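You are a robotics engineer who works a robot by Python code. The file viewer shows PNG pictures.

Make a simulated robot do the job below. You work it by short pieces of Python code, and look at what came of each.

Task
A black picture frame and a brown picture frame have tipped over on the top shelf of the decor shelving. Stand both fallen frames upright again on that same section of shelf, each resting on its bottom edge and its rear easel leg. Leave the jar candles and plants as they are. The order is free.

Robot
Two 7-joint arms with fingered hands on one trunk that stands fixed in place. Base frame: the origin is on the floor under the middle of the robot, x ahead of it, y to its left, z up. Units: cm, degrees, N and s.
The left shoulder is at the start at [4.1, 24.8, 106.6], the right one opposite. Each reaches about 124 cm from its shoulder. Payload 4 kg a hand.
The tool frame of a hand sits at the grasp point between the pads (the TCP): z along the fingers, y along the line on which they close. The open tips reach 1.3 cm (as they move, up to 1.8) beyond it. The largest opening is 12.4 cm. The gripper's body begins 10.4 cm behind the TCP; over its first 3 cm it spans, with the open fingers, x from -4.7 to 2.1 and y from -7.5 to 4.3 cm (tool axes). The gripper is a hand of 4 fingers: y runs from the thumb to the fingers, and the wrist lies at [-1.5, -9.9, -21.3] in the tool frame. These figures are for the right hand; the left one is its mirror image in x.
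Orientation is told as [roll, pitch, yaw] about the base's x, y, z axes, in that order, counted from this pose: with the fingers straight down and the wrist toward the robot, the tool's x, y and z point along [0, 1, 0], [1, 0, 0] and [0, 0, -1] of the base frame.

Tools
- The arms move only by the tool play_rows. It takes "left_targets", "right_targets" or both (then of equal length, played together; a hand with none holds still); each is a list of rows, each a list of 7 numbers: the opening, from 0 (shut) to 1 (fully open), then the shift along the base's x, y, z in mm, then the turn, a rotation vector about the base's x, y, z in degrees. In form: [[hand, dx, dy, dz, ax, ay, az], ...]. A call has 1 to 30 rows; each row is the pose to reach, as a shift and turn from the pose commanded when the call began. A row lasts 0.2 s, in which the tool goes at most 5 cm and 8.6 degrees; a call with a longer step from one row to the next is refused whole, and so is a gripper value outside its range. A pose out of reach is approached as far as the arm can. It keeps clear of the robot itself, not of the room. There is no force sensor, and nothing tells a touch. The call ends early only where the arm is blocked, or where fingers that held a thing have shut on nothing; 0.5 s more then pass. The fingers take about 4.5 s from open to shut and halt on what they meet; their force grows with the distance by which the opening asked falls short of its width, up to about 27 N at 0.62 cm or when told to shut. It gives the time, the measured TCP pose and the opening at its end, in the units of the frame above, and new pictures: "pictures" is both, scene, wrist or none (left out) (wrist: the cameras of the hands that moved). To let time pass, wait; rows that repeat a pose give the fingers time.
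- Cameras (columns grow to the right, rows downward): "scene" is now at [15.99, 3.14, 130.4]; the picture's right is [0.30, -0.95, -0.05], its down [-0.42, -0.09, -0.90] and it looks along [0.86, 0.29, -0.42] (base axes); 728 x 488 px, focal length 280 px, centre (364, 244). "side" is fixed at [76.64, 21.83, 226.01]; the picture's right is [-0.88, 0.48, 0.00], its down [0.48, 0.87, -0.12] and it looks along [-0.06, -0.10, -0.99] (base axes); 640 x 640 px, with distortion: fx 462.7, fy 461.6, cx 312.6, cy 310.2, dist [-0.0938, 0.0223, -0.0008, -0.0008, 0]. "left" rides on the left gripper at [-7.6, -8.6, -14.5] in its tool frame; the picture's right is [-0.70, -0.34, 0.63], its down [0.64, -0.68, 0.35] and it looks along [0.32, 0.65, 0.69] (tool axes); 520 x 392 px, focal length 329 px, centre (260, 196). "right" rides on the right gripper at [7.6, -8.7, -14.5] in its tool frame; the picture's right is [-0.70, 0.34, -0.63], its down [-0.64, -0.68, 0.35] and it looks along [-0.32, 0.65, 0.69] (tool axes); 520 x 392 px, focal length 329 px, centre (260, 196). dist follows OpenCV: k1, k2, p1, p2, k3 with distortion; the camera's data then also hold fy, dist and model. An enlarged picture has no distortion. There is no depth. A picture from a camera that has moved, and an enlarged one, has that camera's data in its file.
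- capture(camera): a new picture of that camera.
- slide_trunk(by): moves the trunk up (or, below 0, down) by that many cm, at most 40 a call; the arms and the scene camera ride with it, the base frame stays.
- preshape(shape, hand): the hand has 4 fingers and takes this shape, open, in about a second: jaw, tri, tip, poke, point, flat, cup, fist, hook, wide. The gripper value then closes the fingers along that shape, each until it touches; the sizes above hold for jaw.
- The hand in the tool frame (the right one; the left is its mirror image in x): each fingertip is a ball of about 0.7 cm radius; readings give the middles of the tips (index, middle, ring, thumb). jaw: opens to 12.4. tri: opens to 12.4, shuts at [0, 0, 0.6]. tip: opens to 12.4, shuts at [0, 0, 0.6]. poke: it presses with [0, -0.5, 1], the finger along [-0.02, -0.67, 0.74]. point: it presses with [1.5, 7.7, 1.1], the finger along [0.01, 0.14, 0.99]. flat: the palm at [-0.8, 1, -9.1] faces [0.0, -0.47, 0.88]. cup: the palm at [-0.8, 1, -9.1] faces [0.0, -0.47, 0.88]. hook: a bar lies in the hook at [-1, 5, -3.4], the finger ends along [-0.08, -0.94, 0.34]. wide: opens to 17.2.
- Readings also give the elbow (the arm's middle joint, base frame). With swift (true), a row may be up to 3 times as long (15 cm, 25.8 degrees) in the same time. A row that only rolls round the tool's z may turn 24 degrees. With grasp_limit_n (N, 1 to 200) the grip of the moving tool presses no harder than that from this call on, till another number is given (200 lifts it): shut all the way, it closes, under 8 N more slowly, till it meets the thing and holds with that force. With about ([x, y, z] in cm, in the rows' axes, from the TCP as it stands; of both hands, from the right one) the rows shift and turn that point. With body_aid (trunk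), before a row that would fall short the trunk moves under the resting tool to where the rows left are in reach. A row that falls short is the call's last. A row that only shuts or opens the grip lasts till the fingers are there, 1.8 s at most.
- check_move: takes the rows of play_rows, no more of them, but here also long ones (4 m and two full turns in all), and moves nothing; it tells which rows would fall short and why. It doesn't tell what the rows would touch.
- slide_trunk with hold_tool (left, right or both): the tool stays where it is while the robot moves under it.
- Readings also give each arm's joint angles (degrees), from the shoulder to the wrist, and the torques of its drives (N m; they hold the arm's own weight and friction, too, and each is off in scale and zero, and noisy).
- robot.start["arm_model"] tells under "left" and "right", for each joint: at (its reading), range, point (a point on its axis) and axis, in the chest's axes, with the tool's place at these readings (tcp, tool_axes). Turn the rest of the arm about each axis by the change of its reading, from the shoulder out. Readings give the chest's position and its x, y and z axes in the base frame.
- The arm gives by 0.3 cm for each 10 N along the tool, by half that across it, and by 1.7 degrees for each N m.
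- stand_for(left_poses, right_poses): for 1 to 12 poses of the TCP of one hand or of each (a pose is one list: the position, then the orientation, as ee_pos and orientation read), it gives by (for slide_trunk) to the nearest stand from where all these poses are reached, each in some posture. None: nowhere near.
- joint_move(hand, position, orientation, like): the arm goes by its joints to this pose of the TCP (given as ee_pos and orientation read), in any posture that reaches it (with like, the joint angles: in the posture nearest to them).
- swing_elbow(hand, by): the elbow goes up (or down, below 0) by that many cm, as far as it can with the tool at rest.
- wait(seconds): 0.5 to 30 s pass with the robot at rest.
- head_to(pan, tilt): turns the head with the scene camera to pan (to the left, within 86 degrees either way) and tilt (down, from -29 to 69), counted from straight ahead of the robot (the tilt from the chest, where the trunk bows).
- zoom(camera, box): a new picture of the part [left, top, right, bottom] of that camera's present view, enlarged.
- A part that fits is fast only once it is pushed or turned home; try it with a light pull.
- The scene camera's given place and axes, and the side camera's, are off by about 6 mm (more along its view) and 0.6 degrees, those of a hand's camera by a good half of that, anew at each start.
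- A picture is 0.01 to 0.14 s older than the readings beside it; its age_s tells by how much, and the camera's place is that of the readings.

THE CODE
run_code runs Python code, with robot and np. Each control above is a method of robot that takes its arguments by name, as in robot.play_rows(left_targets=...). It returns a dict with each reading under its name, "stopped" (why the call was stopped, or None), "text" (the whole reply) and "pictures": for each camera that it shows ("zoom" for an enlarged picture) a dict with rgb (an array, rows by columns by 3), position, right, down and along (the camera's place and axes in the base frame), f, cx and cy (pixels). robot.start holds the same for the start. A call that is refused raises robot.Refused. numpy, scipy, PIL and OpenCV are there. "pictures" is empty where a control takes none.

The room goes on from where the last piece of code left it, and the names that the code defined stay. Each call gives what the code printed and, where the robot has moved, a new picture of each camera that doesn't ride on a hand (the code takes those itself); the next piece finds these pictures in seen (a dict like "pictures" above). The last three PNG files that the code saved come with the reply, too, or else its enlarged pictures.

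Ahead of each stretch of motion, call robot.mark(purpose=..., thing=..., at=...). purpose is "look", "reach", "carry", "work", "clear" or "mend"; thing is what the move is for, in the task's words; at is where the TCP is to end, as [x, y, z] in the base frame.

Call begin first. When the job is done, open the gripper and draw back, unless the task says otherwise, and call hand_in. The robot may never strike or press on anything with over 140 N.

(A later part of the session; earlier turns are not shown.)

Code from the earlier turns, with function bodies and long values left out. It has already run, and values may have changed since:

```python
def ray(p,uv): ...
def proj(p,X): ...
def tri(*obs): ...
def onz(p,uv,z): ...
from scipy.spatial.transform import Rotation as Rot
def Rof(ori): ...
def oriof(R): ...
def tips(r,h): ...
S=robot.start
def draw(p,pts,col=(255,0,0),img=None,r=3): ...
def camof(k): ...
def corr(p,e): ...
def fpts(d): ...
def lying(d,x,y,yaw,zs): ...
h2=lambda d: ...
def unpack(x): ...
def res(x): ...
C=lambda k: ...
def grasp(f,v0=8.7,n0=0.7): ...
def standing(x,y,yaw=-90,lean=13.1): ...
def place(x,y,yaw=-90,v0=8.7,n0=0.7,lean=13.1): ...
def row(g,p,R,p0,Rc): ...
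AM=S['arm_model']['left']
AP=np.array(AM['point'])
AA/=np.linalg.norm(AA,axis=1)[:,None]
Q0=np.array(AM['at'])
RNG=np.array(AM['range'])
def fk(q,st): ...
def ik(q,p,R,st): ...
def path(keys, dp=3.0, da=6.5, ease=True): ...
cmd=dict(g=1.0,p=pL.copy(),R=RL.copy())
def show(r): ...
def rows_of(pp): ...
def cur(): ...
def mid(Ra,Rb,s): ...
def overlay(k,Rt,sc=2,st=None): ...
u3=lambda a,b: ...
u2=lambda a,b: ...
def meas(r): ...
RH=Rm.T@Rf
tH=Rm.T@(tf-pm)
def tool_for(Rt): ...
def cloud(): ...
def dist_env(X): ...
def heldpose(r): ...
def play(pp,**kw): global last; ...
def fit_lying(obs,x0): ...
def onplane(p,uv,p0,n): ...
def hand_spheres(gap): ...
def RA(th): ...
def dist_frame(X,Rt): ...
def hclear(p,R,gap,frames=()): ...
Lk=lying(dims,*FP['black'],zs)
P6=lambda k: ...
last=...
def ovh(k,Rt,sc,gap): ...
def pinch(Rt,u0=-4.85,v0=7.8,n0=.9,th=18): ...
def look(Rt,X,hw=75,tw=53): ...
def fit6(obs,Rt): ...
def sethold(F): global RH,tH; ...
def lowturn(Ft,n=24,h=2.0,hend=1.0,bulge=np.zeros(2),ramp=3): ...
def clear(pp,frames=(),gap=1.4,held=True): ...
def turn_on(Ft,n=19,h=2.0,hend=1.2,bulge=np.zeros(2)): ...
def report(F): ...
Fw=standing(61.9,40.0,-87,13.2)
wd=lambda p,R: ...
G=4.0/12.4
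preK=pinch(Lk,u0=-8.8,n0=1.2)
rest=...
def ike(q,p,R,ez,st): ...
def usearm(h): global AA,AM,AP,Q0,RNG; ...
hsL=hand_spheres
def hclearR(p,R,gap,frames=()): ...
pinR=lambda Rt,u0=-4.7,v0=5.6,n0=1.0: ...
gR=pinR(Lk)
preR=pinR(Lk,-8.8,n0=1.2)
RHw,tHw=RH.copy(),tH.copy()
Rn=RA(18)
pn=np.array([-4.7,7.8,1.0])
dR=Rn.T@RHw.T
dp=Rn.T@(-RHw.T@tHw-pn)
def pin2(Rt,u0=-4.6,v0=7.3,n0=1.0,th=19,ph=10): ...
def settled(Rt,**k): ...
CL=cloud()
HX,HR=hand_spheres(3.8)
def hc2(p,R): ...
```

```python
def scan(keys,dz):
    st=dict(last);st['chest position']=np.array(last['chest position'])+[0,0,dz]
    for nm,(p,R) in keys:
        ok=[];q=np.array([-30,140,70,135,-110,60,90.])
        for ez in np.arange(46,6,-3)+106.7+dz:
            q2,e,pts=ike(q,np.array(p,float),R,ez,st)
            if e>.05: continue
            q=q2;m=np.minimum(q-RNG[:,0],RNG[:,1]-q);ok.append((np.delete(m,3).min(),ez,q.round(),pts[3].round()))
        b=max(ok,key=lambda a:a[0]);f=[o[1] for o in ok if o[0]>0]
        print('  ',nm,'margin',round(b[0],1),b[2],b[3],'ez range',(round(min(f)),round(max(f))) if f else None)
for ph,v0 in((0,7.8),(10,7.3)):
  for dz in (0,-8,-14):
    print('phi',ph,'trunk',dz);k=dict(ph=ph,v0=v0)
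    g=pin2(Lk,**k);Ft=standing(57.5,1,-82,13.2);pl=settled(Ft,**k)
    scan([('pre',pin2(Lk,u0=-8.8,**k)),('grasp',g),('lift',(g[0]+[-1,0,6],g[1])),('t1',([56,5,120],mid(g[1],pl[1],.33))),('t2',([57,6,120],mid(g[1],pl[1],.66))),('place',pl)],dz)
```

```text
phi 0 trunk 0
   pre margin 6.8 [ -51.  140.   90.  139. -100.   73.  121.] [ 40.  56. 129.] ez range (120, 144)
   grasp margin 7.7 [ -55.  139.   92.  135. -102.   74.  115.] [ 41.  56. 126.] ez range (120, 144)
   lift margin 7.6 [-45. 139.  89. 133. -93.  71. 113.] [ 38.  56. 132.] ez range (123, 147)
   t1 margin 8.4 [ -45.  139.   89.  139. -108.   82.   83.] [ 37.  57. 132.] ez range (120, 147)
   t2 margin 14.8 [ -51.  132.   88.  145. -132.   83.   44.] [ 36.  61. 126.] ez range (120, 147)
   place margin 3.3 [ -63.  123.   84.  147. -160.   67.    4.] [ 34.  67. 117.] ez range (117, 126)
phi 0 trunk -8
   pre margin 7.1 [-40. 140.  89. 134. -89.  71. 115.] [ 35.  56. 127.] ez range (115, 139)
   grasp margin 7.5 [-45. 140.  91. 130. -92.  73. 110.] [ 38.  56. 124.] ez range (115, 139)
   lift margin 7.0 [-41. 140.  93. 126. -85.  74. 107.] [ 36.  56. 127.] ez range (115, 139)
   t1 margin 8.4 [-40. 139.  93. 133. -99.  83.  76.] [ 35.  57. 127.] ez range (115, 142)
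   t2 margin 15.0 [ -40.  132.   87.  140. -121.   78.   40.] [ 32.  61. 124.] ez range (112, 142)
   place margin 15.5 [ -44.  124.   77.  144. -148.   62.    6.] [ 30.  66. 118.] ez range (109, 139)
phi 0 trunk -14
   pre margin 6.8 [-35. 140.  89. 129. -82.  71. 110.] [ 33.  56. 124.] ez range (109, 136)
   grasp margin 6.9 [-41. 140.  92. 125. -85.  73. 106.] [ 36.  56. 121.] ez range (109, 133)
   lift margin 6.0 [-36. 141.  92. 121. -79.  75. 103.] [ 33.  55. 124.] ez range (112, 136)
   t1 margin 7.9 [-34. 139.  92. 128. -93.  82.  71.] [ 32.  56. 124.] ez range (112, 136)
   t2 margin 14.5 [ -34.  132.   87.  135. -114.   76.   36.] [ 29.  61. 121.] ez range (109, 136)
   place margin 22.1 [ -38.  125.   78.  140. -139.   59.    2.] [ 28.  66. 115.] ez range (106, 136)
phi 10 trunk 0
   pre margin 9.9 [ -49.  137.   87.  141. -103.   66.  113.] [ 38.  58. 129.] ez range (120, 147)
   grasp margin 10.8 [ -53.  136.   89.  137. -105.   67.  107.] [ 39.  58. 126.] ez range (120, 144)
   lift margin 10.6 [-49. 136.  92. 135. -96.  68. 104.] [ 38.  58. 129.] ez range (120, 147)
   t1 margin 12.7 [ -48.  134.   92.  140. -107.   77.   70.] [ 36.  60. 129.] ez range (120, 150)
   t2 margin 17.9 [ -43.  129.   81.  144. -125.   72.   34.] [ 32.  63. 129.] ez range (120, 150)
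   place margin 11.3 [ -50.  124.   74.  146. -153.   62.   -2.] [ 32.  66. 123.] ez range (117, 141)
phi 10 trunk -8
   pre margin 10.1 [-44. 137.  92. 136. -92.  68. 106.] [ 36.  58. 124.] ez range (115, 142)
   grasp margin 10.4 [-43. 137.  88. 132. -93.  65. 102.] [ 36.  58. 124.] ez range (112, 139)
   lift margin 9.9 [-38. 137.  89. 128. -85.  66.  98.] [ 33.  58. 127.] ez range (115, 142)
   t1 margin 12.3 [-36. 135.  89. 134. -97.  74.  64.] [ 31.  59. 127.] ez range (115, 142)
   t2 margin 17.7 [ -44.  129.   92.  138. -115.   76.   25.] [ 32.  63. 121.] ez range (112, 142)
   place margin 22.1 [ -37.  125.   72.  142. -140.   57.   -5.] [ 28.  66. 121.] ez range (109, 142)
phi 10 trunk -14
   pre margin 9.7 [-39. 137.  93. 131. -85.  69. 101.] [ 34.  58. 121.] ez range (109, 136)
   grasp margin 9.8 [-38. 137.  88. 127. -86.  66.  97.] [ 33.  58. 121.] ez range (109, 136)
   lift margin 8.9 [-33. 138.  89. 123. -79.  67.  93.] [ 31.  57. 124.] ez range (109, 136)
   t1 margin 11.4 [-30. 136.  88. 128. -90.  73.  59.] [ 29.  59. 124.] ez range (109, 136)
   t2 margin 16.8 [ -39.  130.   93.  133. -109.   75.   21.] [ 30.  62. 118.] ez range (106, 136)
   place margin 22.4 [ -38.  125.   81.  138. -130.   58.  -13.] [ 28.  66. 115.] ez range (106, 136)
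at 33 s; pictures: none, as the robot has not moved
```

```python
KK=dict(ph=5,v0=7.5,th=19)
gK=pin2(Lk,**KK);preK=pin2(Lk,u0=-8.8,n0=1.2,**KK)
Fk=standing(58,2,-72,13.2);pl=settled(Fk,**KK);rt=(pl[0]-4*Fk[0][:,0]+6*Fk[0][:,1],pl[1])
print(hclear(*pl,3.8),hclear(*rt,3.8),robot.stand_for(left_poses=[P6(k) for k in(preK,gK,pl,rt)])['text'])
robot.mark(purpose='reach',thing='black picture frame',at=[float(v) for v in gK[0]])
last=robot.slide_trunk(by=-15,hold_tool='both');print(last['text'])
```

```text
{'shelf': 3.7, 'wall': 17.6, 'c0': 11.5, 'c1': 3.8} {'shelf': 9.5, 'wall': 17.5, 'c0': 15.2, 'c1': 1.9} by: -20.0
time_s: 35.9
left_ee_pos: [61.83, 49.82, 115.62]
left_orientation: [-87.4, 6.5, 25.2]
left_finger_gap: 4.05
left_shape: jaw
left_fingertips: [[-0.83, 2.71, 0.53], [0.9, 2.72, 0.41], [2.49, 2.82, 0.01], [0.08, -2.81, 0.7]]
left_joint angles: [43.1, 141.1, -28.8, 115.5, -121.8, -33.1, -16.7]
left_joint torques: [5.18, 30.51, 16.12, -15.21, -0.16, -0.71, 0.05]
left_elbow: [-3.03, 58.66, 127.37]
right_ee_pos: [81.15, -18.81, 139.49]
right_orientation: [-0.1, 0.0, 0.0]
right_finger_gap: 12.38
right_shape: jaw
right_fingertips: [[0.83, 6.92, 0.5], [-0.95, 6.94, 0.48], [-2.69, 6.97, -0.02], [0.01, -6.91, 0.05]]
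right_joint angles: [153.0, 18.4, -70.0, 46.1, -102.1, 108.2, -153.5]
right_joint torques: [40.19, -5.37, 7.94, 0.24, -0.37, -0.79, 0.09]
right_elbow: [45.03, -37.69, 124.09]
trunk travel left (down, up): [-8.1, 39.7]
chest position: [5.01, 0.22, 91.0]
chest axes: [[0.9298, -0.0008, -0.3681], [0.0, 1.0, -0.0023], [0.3681, 0.0021, 0.9298]]
head pan, tilt: [17.6, 16.7]
at 36 s; pictures: scene, side
```

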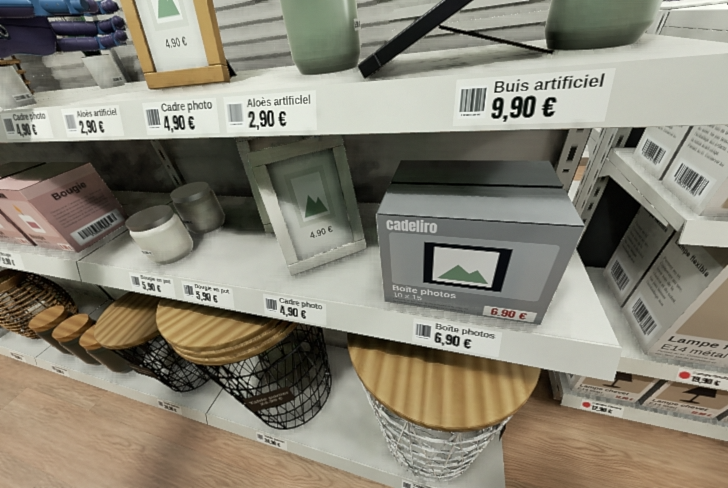

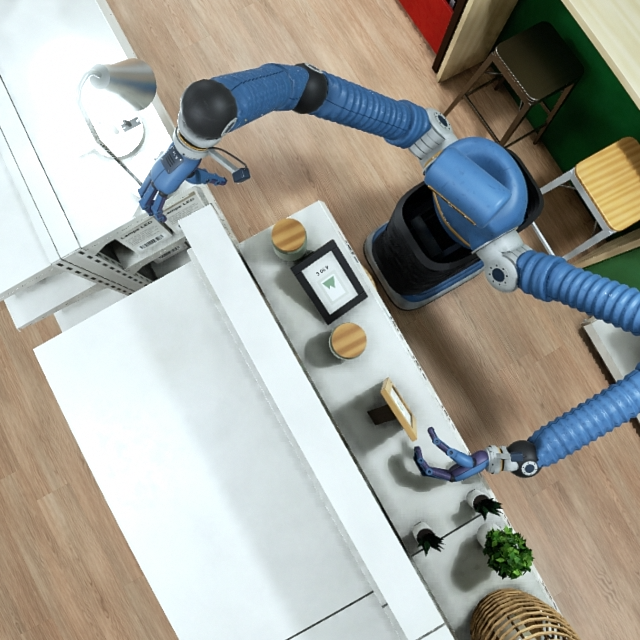

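```python
sh=fk(np.array(last['left_joint angles']),last)[2][1];print(sh,seen['scene']['position'])
wd=lambda p,R:np.linalg.norm(p+R@[1.5,-9.9,-21.3]-sh)
R0_=cmd['R'];G=3.7/12.4
go=path([cur(),(G,[56,49.5,118.5],mid(R0_,gK[1],.13)),(G,[53,38,120],mid(R0_,gK[1],.45)),(G,[53,20,119],mid(R0_,gK[1],.8)),(G,[52.5,8,115.5],mid(R0_,gK[1],.97)),(G,*preK)],dp=4,da=7.5)
for g,p,R in go: print(p.round(1),hclear(p,R,4,[Fw,Lk]),wd(p,R).round(1),(p+R@[1.5,-9.9,-21.3]).round())
for x,y,yaw in((58,2,-72),(58,1,-80),(59,1,-72),(61,1,-60)):
    Fk=standing(x,y,yaw,13.2);pl=settled(Fk,**KK);rt=(pl[0]-4*Fk[0][:,0]+6*Fk[0][:,1],pl[1])
    rest=[(G,*gK),(G,gK[0]+[-1,0,5],gK[1]),(G,[56,5,119],mid(gK[1],pl[1],.33)),(G,[57,6,119],mid(gK[1],pl[1],.66)),(G,*pl),(G,*rt),(G,[50,16,128],pl[1])]
    print(x,y,yaw,wd(*pl),min(hc2(pl[0]+(rt[0]-pl[0])*s,pl[1]) for s in np.linspace(0,1,6)),len(go),robot.check_move(left_targets=rows_of(go+rest))['text'])
```

```text
[ 8.16 24.9  89.87] [ 25.07   3.24 110.37]
[ 60.8  49.9 116.1] {'shelf': 5.2, 'wall': 13.0, 'c0': 52.5, 'c1': 23.4, 'f0': 3.3, 'f1': 35.3} 59.0 [ 42.  65. 117.]
[ 58.3  49.8 117.3] {'shelf': 5.9, 'wall': 15.8, 'c0': 52.7, 'c1': 23.9, 'f0': 3.6, 'f1': 35.8} 57.4 [ 39.  64. 118.]
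[ 56.2  49.5 118.4] {'shelf': 6.3, 'wall': 18.5, 'c0': 52.8, 'c1': 24.5, 'f0': 4.8, 'f1': 36.1} 55.8 [ 37.  63. 119.]
[ 55.2  48.9 118.9] {'shelf': 6.2, 'wall': 19.6, 'c0': 52.4, 'c1': 24.3, 'f0': 5.3, 'f1': 35.8} 54.4 [ 35.  61. 120.]
[ 54.5  47.4 119.3] {'shelf': 6.1, 'wall': 20.7, 'c0': 51.2, 'c1': 23.3, 'f0': 5.6, 'f1': 34.8} 52.7 [ 34.  59. 121.]
[ 53.8  45.3 119.6] {'shelf': 6.0, 'wall': 21.5, 'c0': 49.3, 'c1': 21.9, 'f0': 5.9, 'f1': 32.8} 50.9 [ 33.  56. 122.]
[ 53.4  42.9 119.8] {'shelf': 6.1, 'wall': 22.1, 'c0': 47.2, 'c1': 19.9, 'f0': 6.6, 'f1': 30.3} 49.2 [ 32.  52. 123.]
[ 53.1  40.3 120. ] {'shelf': 6.3, 'wall': 22.5, 'c0': 44.9, 'c1': 17.7, 'f0': 7.2, 'f1': 27.7} 47.8 [ 32.  49. 124.]
[ 53.   37.9 120. ] {'shelf': 6.5, 'wall': 22.8, 'c0': 42.6, 'c1': 15.7, 'f0': 7.6, 'f1': 25.1} 46.8 [ 31.  46. 125.]
[ 53.   35.4 120. ] {'shelf': 6.7, 'wall': 23.0, 'c0': 40.0, 'c1': 13.7, 'f0': 7.8, 'f1': 22.6} 46.2 [ 31.  43. 126.]
[ 53.   32.8 119.9] {'shelf': 6.8, 'wall': 23.2, 'c0': 37.3, 'c1': 11.8, 'f0': 8.1, 'f1': 20.0} 45.9 [ 31.  39. 127.]
[ 53.   30.  119.8] {'shelf': 6.9, 'wall': 23.5, 'c0': 34.4, 'c1': 10.0, 'f0': 8.6, 'f1': 17.2} 45.8 [ 32.  36. 128.]
[ 53.   27.1 119.6] {'shelf': 7.1, 'wall': 23.7, 'c0': 31.4, 'c1': 8.5, 'f0': 10.0, 'f1': 14.4} 46.0 [ 32.  33. 128.]
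[ 53.   24.1 119.3] {'shelf': 7.3, 'wall': 23.9, 'c0': 28.4, 'c1': 7.5, 'f0': 12.1, 'f1': 11.8} 46.4 [ 32.  29. 129.]
[ 53.   20.9 119.1] {'shelf': 7.6, 'wall': 23.9, 'c0': 25.3, 'c1': 7.0, 'f0': 14.7, 'f1': 9.6} 47.1 [ 33.  26. 130.]
[ 52.9  17.5 118.6] {'shelf': 7.7, 'wall': 23.8, 'c0': 22.2, 'c1': 7.5, 'f0': 17.8, 'f1': 8.0} 47.9 [ 33.  23. 131.]
[ 52.7  13.7 117.7] {'shelf': 7.2, 'wall': 23.9, 'c0': 18.9, 'c1': 8.6, 'f0': 21.0, 'f1': 6.3} 48.5 [ 34.  19. 131.]
[ 52.5  10.  116.4] {'shelf': 6.3, 'wall': 23.9, 'c0': 15.9, 'c1': 10.1, 'f0': 23.9, 'f1': 4.4} 48.9 [ 34.  15. 130.]
[ 52.6   6.7 114.7] {'shelf': 5.0, 'wall': 23.8, 'c0': 13.5, 'c1': 12.0, 'f0': 24.9, 'f1': 2.8} 49.0 [ 35.  12. 129.]
[ 53.3   4.3 112.8] {'shelf': 3.1, 'wall': 23.1, 'c0': 11.4, 'c1': 13.3, 'f0': 25.3, 'f1': 2.2} 48.8 [ 36.  10. 127.]
[ 53.7   3.2 111.8] {'shelf': 1.9, 'wall': 22.7, 'c0': 10.4, 'c1': 13.9, 'f0': 25.4, 'f1': 1.6} 48.6 [ 36.   9. 126.]
58 2 -72 39.19878520814257 1.7586093427799634 21 left hand would fall short: row 7, 8, 9, 10, 11, 12, 13, 14, 15, 16, 17, 18, 19, 20, 21, 22, 23, 24, 25, 26 (row 7: joint 2, 5 at its end (1 is at the shoulder); short by 2.3 cm and 6.0 degrees; another posture of the arm reaches the last pose; with body_aid the robot looks for a place from which the rows are in reach)
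left fingertips at the last pose, as now bent (base frame): [[52.4, 17.4, 128.5], [52.1, 17.5, 126.8], [51.7, 18.0, 125.3], [48.2, 13.7, 128.0]]
58 1 -80 40.42923364258858 0.7270449580420828 21 left hand would fall short: row 7, 8, 9, 10, 11, 12, 13, 14, 15, 16, 17, 18, 19, 20, 21, 22, 23, 24, 25, 26 (row 7: joint 2, 5 at its end (1 is at the shoulder); short by 2.3 cm and 6.0 degrees; another posture of the arm reaches the last pose; with body_aid the robot looks for a place from which the rows are in reach)
left fingertips at the last pose, as now bent (base frame): [[52.6, 17.0, 128.5], [52.3, 17.2, 126.8], [51.9, 17.7, 125.3], [47.9, 14.0, 128.0]]
59 1 -72 40.14698113820358 1.4969595019750672 21 left hand would fall short: row 7, 8, 9, 10, 11, 12, 13, 14, 15, 16, 17, 18, 19, 20, 21, 22, 23, 24, 25, 26 (row 7: joint 2, 5 at its end (1 is at the shoulder); short by 2.3 cm and 6.0 degrees; another posture of the arm reaches the last pose; with body_aid the robot looks for a place from which the rows are in reach)
left fingertips at the last pose, as now bent (base frame): [[52.4, 17.4, 128.5], [52.1, 17.5, 126.8], [51.7, 18.0, 125.3], [48.2, 13.7, 128.0]]
61 1 -60 41.25361126709807 2.3563618620654263 21 left hand would fall short: row 7, 8, 9, 10, 11, 12, 13, 14, 15, 16, 17, 18, 19, 20, 21, 22, 23, 24, 25, 26, 27, 28 (row 7: joint 2, 5 at its end (1 is at the shoulder); short by 2.3 cm and 6.0 degrees; another posture of the arm reaches the last pose; with body_aid the robot looks for a place from which the rows are in reach)
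left fingertips at the last pose, as now bent (base frame): [[52.1, 17.9, 128.5], [51.7, 17.9, 126.8], [51.2, 18.3, 125.3], [48.8, 13.4, 128.0]]
at 36 s; pictures: scene, side
```

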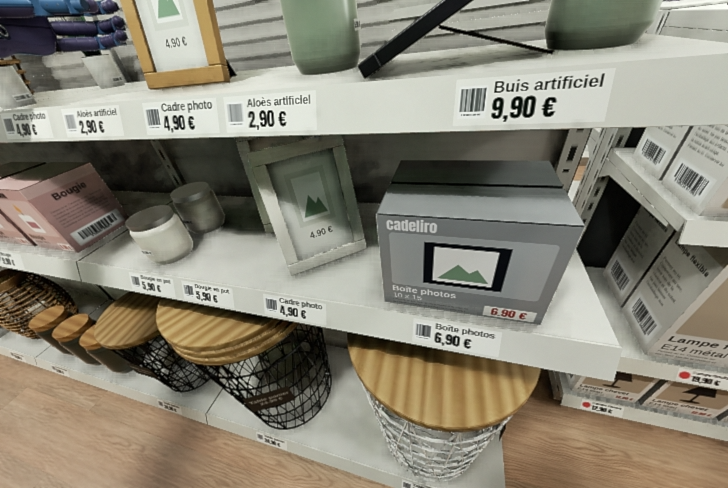

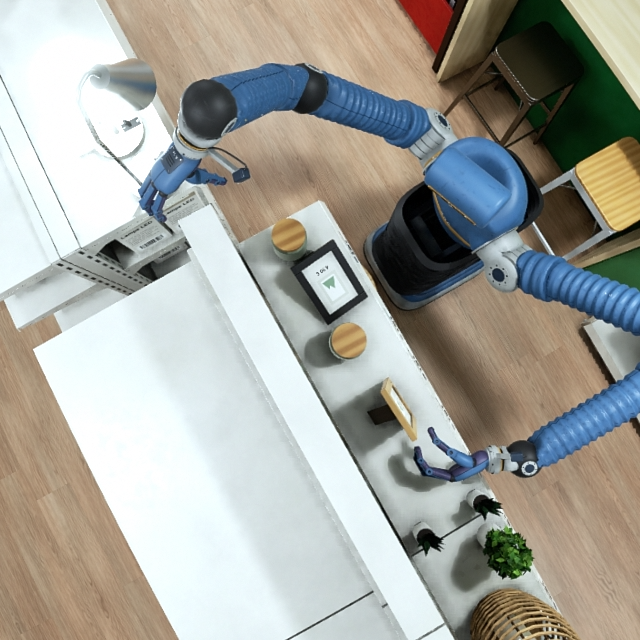

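```python
Rz=lambda a:Rot.from_euler('z',a,degrees=True).as_matrix()
Fk=standing(59,1.5,-70,13.2);pl=settled(Fk,**KK);rt=(pl[0]-4*Fk[0][:,0]+6*Fk[0][:,1],pl[1])
rest=[(G,*gK),(G,gK[0]+[-1,0,5],gK[1]),(G,[56,5,119],mid(gK[1],pl[1],.33)),(G,[57,6,119],mid(gK[1],pl[1],.66)),(G,*pl),(G,*rt)]
GO={}
for a,b in((12,20),(18,28),(22,36)):
    Rb=mid(Rz(b)@R0_,gK[1],.15)
    go=path([cur(),(G,[56.5,50.5,117.5],Rz(a)@R0_),(G,[53.5,40,119.5],Rb),(G,[53.5,21,119.5],mid(Rb,gK[1],.65)),(G,[52.5,8,115.5],mid(Rb,gK[1],.95)),(G,*preK)],dp=4,da=7.5)
    GO[a]=go;q=np.array(last['left_joint angles'])
    for i,(g,p,R) in enumerate(go):
        q,e,pts=ik(q,p,R,last)
        if i%2==0: print(p.round(1),min(hclear(p,R,4,[Fw,Lk]).values()),wd(p,R).round(1),q.round(),pts[3].round(),pts[5].round())
    print(a,b,len(go),robot.check_move(left_targets=rows_of((go+rest)[:30]))['text'])
```

```text
[ 60.4  50.3 116.1] 3.8 58.2 [  45.  142.  -30.  118. -120.  -30.  -18.] [ -5.  58. 127.] [ 41.  64. 117.]
[ 55.6  49.7 118. ] 5.7 52.1 [  55.  147.  -32.  126. -114.  -17.  -18.] [-13.  55. 127.] [ 34.  60. 119.]
[ 53.6  41.4 119.4] 6.4 45.2 [  58.  147.  -22.  135. -112.   -1.    4.] [-15.  54. 126.] [ 33.  49. 119.]
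[ 53.5  36.1 119.5] 6.7 43.1 [  54.  147.  -16.  138. -140.   -2.   56.] [-12.  54. 128.] [ 34.  44. 118.]
[ 53.5  32.1 119.5] 6.4 43.1 [  53.  147.  -11.  137. -164.   -9.  106.] [-12.  54. 128.] [ 34.  42. 120.]
[ 53.5  28.4 119.5] 6.7 44.3 [  53.  147.   -7.  135. -164.  -19.  129.] [-11.  54. 129.] [ 34.  40. 123.]
[ 53.5  24.4 119.5] 7.1 46.0 [  52.  147.   -1.  133. -164.  -27.  150.] [-11.  53. 129.] [ 35.  38. 127.]
[ 53.5  19.6 119.4] 6.6 48.1 [  50.  147.    5.  130. -164.  -33.  170.] [-10.  53. 130.] [ 34.  35. 130.]
[ 52.8  13.3 117.7] 6.1 49.1 [  49.  147.   11.  132. -164.  -31.  172.] [ -9.  53. 130.] [ 33.  31. 130.]
[ 52.6   6.9 114.9] 2.9 49.1 [  48.  147.   16.  133. -153.  -28.  172.] [ -8.  52. 131.] [ 33.  27. 129.]
[ 53.7   3.2 111.8] 1.6 48.6 [  44.  147.   19.  134. -146.  -23.  172.] [ -6.  52. 132.] [ 34.  25. 128.]
12 20 21 left hand would fall short: row 5, 6, 7, 8, 9, 10, 11, 12, 13, 14, 15, 16, 17, 18, 19, 20, 21, 22 (row 5: joint 2 at its end (1 is at the shoulder); short by 3.9 cm and 8.0 degrees; another posture of the arm reaches the last pose; with body_aid the robot looks for a place from which the rows are in reach)
left fingertips at the last pose, as now bent (base frame): [[60.5, 11.5, 120.1], [60.2, 11.6, 118.4], [59.7, 12.1, 116.9], [56.4, 7.7, 119.6]]
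[ 61.   50.2 115.8] 3.3 58.4 [  45.  141.  -30.  117. -120.  -29.  -18.] [ -5.  59. 127.] [ 42.  64. 117.]
[ 56.9  50.5 117.3] 5.5 52.5 [  55.  144.  -32.  125. -112.  -13.  -23.] [-12.  57. 126.] [ 35.  60. 118.]
[ 54.3  45.7 118.9] 5.8 46.2 [  66.  137.  -22.  134. -105.   16.  -19.] [-16.  61. 119.] [ 31.  51. 120.]
[ 53.5  38.5 119.5] 7.2 42.8 [ 61. 139.  -8. 138. -99.  30.  -0.] [-14.  59. 122.] [ 30.  41. 123.]
[ 53.5  34.1 119.5] 6.8 42.7 [ 57. 143.   1. 138. -86.  35.  10.] [-13.  56. 126.] [ 31.  36. 125.]
[ 53.5  30.3 119.5] 6.8 43.9 [ 53. 146.   8. 137. -73.  39.  17.] [-11.  54. 129.] [ 31.  31. 127.]
[ 53.5  26.5 119.5] 7.2 45.7 [ 49. 147.  15. 134. -60.  41.  24.] [ -9.  52. 130.] [ 32.  28. 129.]
[ 53.5  22.1 119.5] 6.8 47.7 [ 45. 147.  22. 132. -51.  44.  35.] [ -6.  52. 132.] [ 33.  24. 131.]
[ 53.2  16.5 118.8] 7.6 49.3 [ 39. 147.  31. 130. -45.  45.  49.] [ -2.  52. 133.] [ 34.  20. 132.]
[ 52.6   9.9 116.4] 4.4 49.4 [ 31. 147.  41. 130. -44.  43.  68.] [  3.  51. 135.] [ 34.  15. 130.]
[ 53.3   4.4 112.9] 2.2 48.8 [ 20. 147.  51. 130. -54.  42.  87.] [ 11.  51. 135.] [ 36.  10. 127.]
18 28 22 every row is in reach
left fingertips at the last pose, as now bent (base frame): [[60.5, 11.5, 120.1], [60.2, 11.6, 118.4], [59.7, 12.1, 116.9], [56.4, 7.7, 119.6]]
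[ 61.1  50.1 115.8] 3.1 58.4 [  44.  141.  -29.  117. -120.  -29.  -18.] [ -4.  59. 127.] [ 42.  64. 116.]
[ 57.6  50.5 117. ] 5.2 52.5 [  56.  142.  -31.  125. -111.  -11.  -24.] [-12.  58. 125.] [ 36.  60. 118.]
[ 55.   48.  118.4] 5.9 46.6 [  71.  129.  -23.  133. -110.   25.  -22.] [-14.  66. 113.] [ 32.  52. 120.]
[ 53.5  40.3 119.5] 7.3 42.3 [  62.  132.   -4.  139. -104.   44.   -0.] [-12.  64. 118.] [ 30.  41. 122.]
[ 53.5  35.5 119.5] 7.2 42.4 [ 55. 136.   6. 139. -93.  49.  12.] [-10.  61. 123.] [ 30.  35. 125.]
[ 53.5  31.3 119.5] 7.1 43.9 [ 50. 140.  14. 137. -80.  51.  21.] [ -8.  58. 127.] [ 31.  30. 127.]
[ 53.5  27.3 119.5] 7.4 46.0 [ 46. 142.  20. 134. -67.  51.  29.] [ -6.  56. 129.] [ 32.  27. 129.]
[ 53.5  22.8 119.5] 7.0 48.2 [ 42. 144.  26. 131. -55.  50.  38.] [ -4.  54. 131.] [ 33.  24. 131.]
[ 53.2  17.  118.9] 7.4 49.7 [ 38. 147.  31. 129. -45.  48.  49.] [ -2.  52. 133.] [ 34.  19. 132.]
[ 52.6  10.1 116.5] 4.6 49.6 [ 31. 147.  41. 129. -44.  44.  68.] [  3.  51. 135.] [ 34.  15. 131.]
[ 53.3   4.4 112.9] 2.2 48.8 [ 20. 147.  51. 130. -53.  42.  87.] [ 11.  51. 135.] [ 36.  10. 127.]
22 36 22 every row is in reach
left fingertips at the last pose, as now bent (base frame): [[60.5, 11.5, 120.1], [60.2, 11.6, 118.4], [59.7, 12.1, 116.9], [56.4, 7.7, 119.6]]
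at 36 s; pictures: scene, side
```

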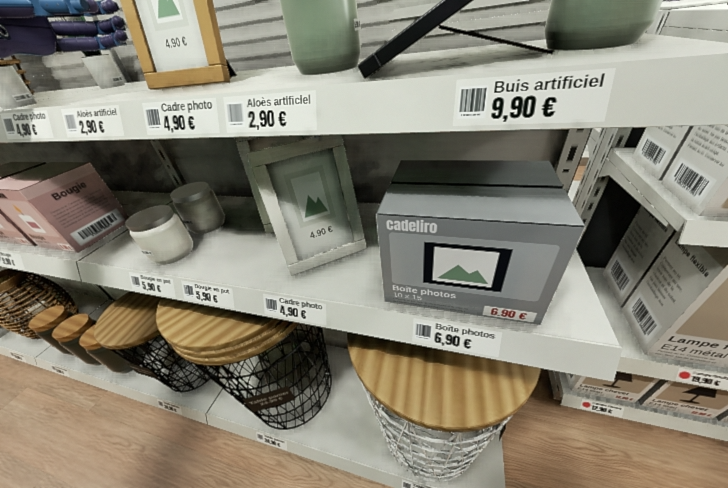

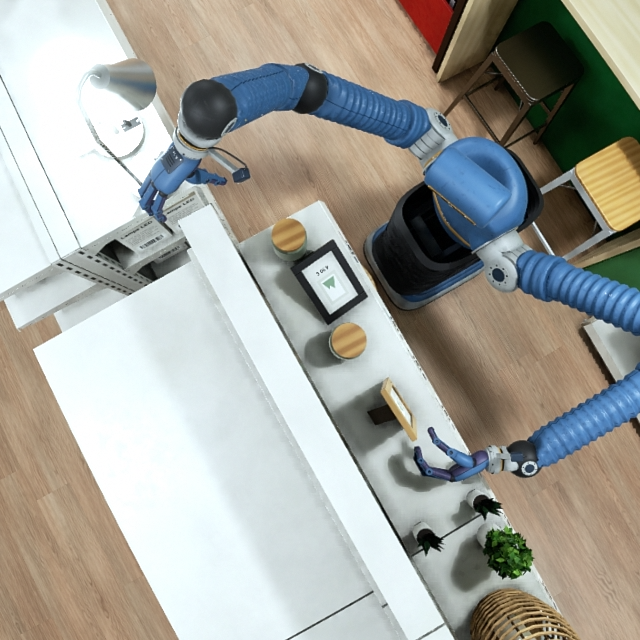

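```python
robot.mark(purpose='look',thing='black picture frame',at=[float(v) for v in cmd['p']])
last=robot.head_to(pan=6,tilt=-14);print(last['pictures']['scene']['position'])
go=GO[22]
ck=robot.check_move(left_targets=rows_of((go+rest)[:30]));print(ck['text'])
if ck['text'].startswith('every'):
    robot.mark(purpose='reach',thing='black picture frame',at=[float(v) for v in gK[0]])
    play(go)
    look(Lk,gK[0]+[3,2,0],hw=125)
    print((tips(last,'left')-Lk[1])@Lk[0])
```

```text
[ 26.25   1.16 115.41]
every row is in reach
left fingertips at the last pose, as now bent (base frame): [[60.5, 11.5, 120.1], [60.2, 11.6, 118.4], [59.7, 12.1, 116.9], [56.4, 7.7, 119.6]]
stopped None t 42.5
  left_ee_pos [53.76, 3.12, 111.75]
  left_orientation [60.8, 58.8, -122.6]
  left_finger_gap 3.63
  left_fingertips [[-0.76, 2.56, 0.53], [0.86, 2.63, 0.4], [2.48, 2.6, -0.09], [-0.06, -2.5, 0.77]]
  left_joint angles [9.8, 143.0, 63.7, 130.4, -63.6, 50.0, 97.9]
  left_joint torques [14.78, 9.47, 8.78, -18.22, -1.08, -0.54, 0.18]
  left_elbow [18.59, 53.5, 131.73]
  right_ee_pos [81.35, -19.03, 139.17]
  chest position [5.12, 0.02, 90.79]
  cmd [ 53.69   3.23 111.77] [  60.68   58.88 -122.86]
pics 17
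[[-9.    8.19 -1.47]
 [-9.28  6.58 -1.49]
 [-9.87  5.01 -1.3 ]
 [-7.2   7.34  3.24]]
at 43 s; pictures: scene, side, a.png, b.png, c.png
```

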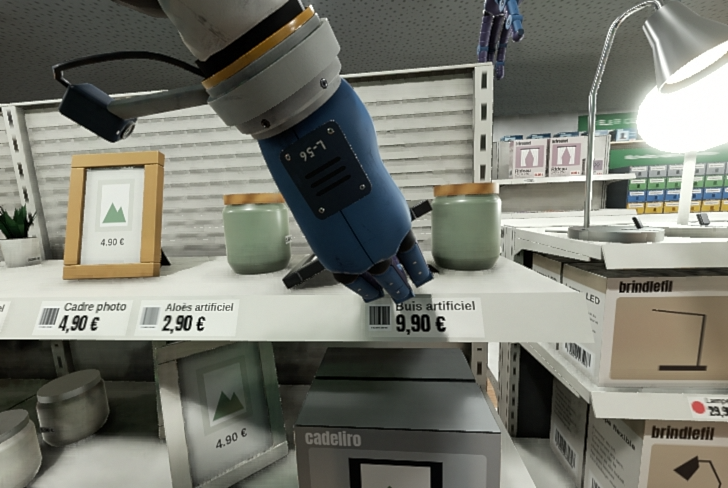

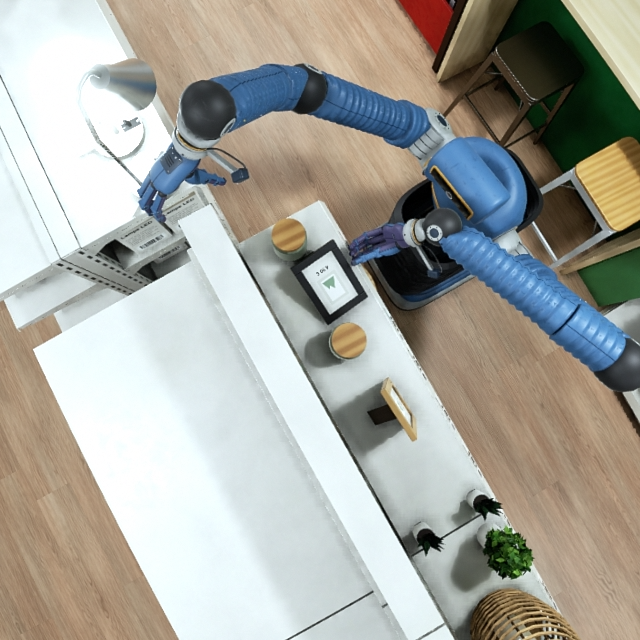

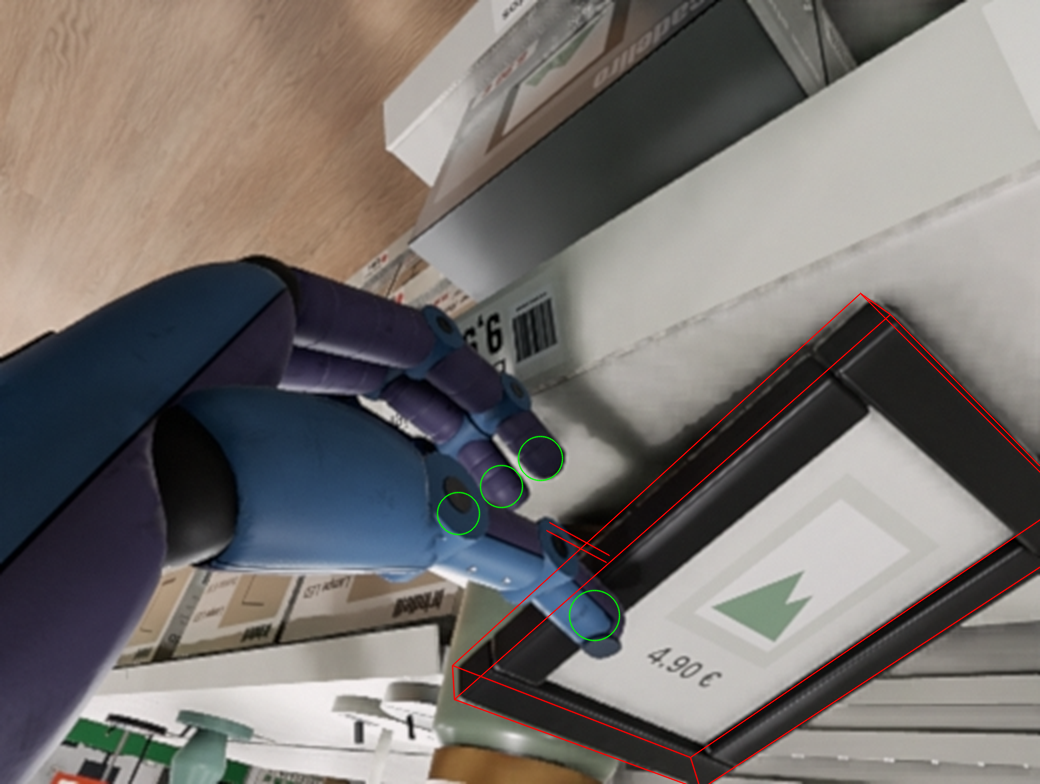

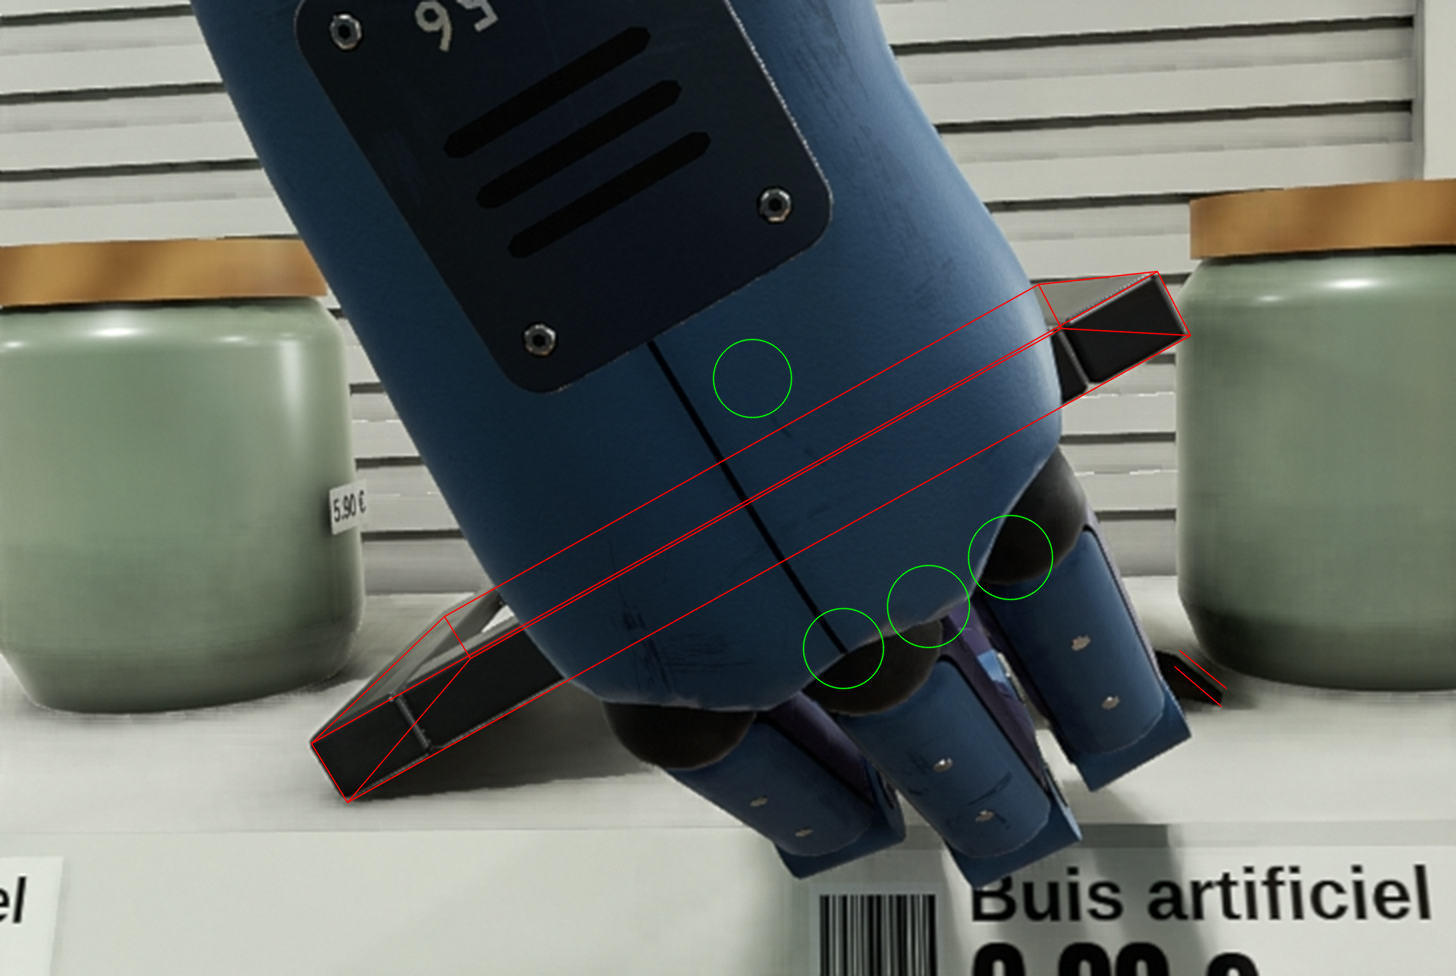

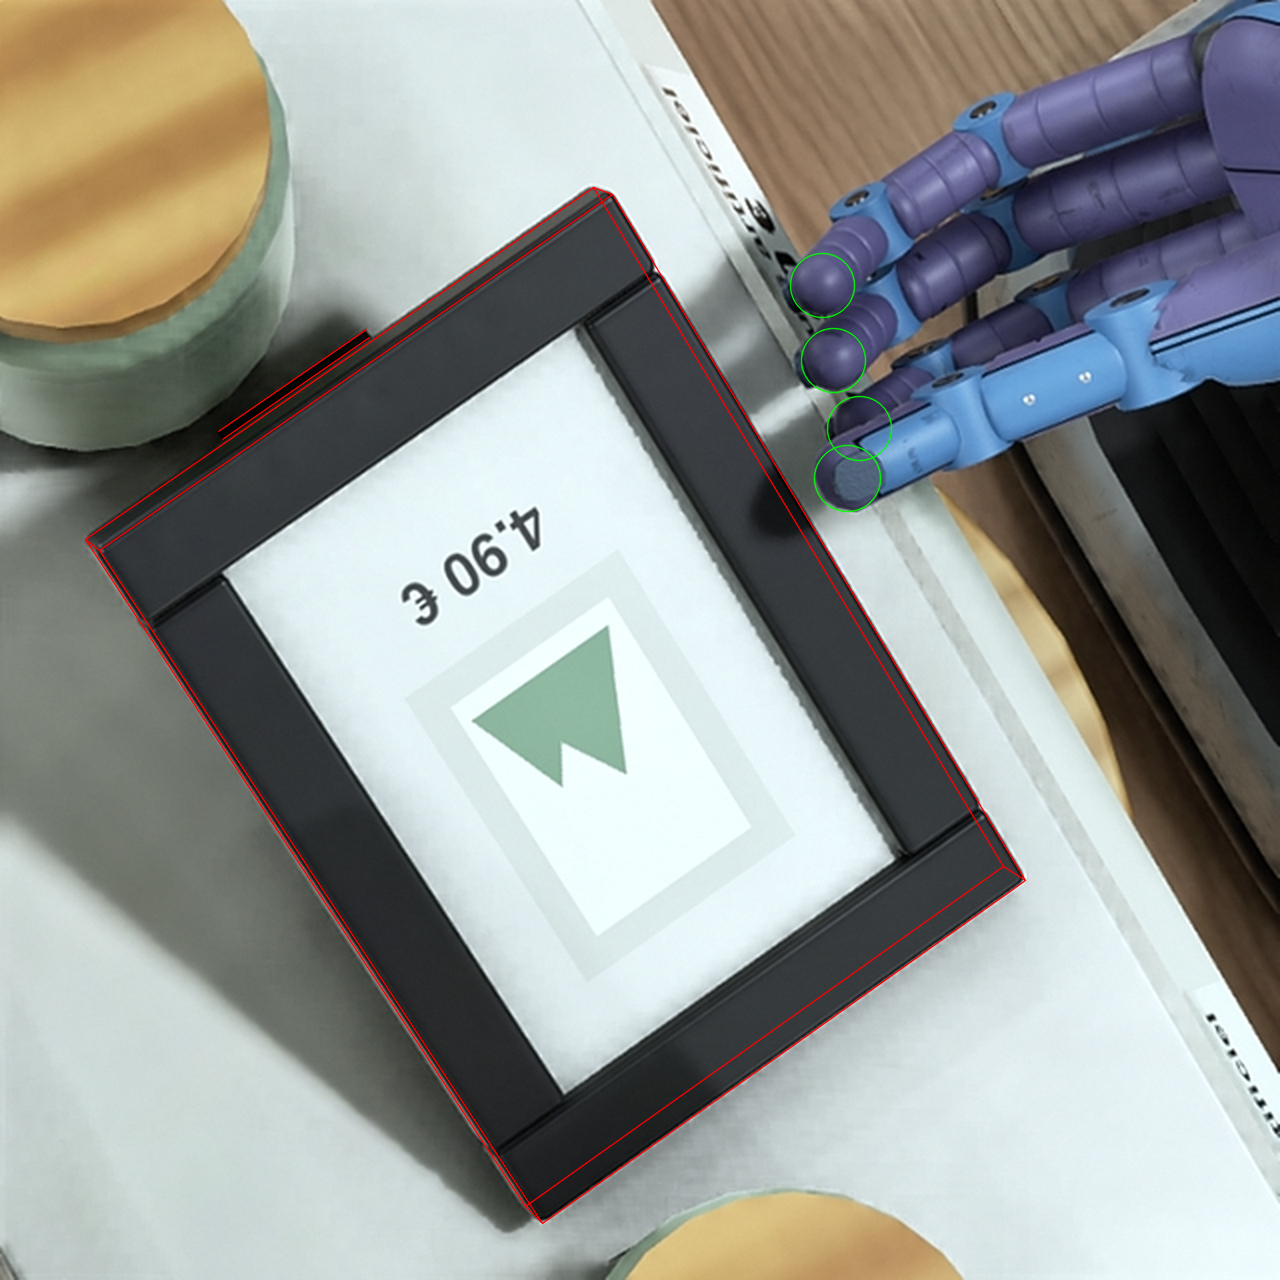

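```python
gK=pin2(Lk,u0=-4.65,**KK)
pp=path([cur(),(G,*gK)],dp=1.8)+[(0,*gK)]
print(hclear(*gK,3.7,[Lk]))
play(pp)
look(Lk,gK[0]+[3,2,0],hw=125)
print((tips(last,'left')-Lk[1])@Lk[0])
```

```text
{'shelf': 0.9, 'wall': 18.6, 'c0': 7.5, 'c1': 11.6, 'f0': 0.7}
stopped None t 45.4
  left_ee_pos [57.6, 3.62, 111.68]
  left_orientation [60.7, 58.9, -122.7]
  left_finger_gap 1.42
  left_fingertips [[-0.79, 1.47, 0.42], [0.88, 1.49, 0.52], [2.63, 1.7, 0.06], [0.09, -1.14, 0.84]]
  left_joint angles [4.3, 142.2, 65.0, 127.6, -67.5, 51.7, 96.5]
  left_joint torques [18.05, 11.15, 11.05, -16.77, -1.05, -0.69, 0.38]
  left_elbow [22.85, 53.95, 130.03]
  right_ee_pos [81.38, -18.98, 139.15]
  chest position [5.13, 0.03, 90.8]
  cmd [ 57.82   3.57 111.59] [  60.68   58.88 -122.86]
pics 18
[[-4.88  8.32 -0.42]
 [-4.93  6.64 -0.47]
 [-5.58  4.94 -0.52]
 [-3.71  7.33  1.92]]
at 45 s; pictures: scene, side, a.png, b.png, c.png
```

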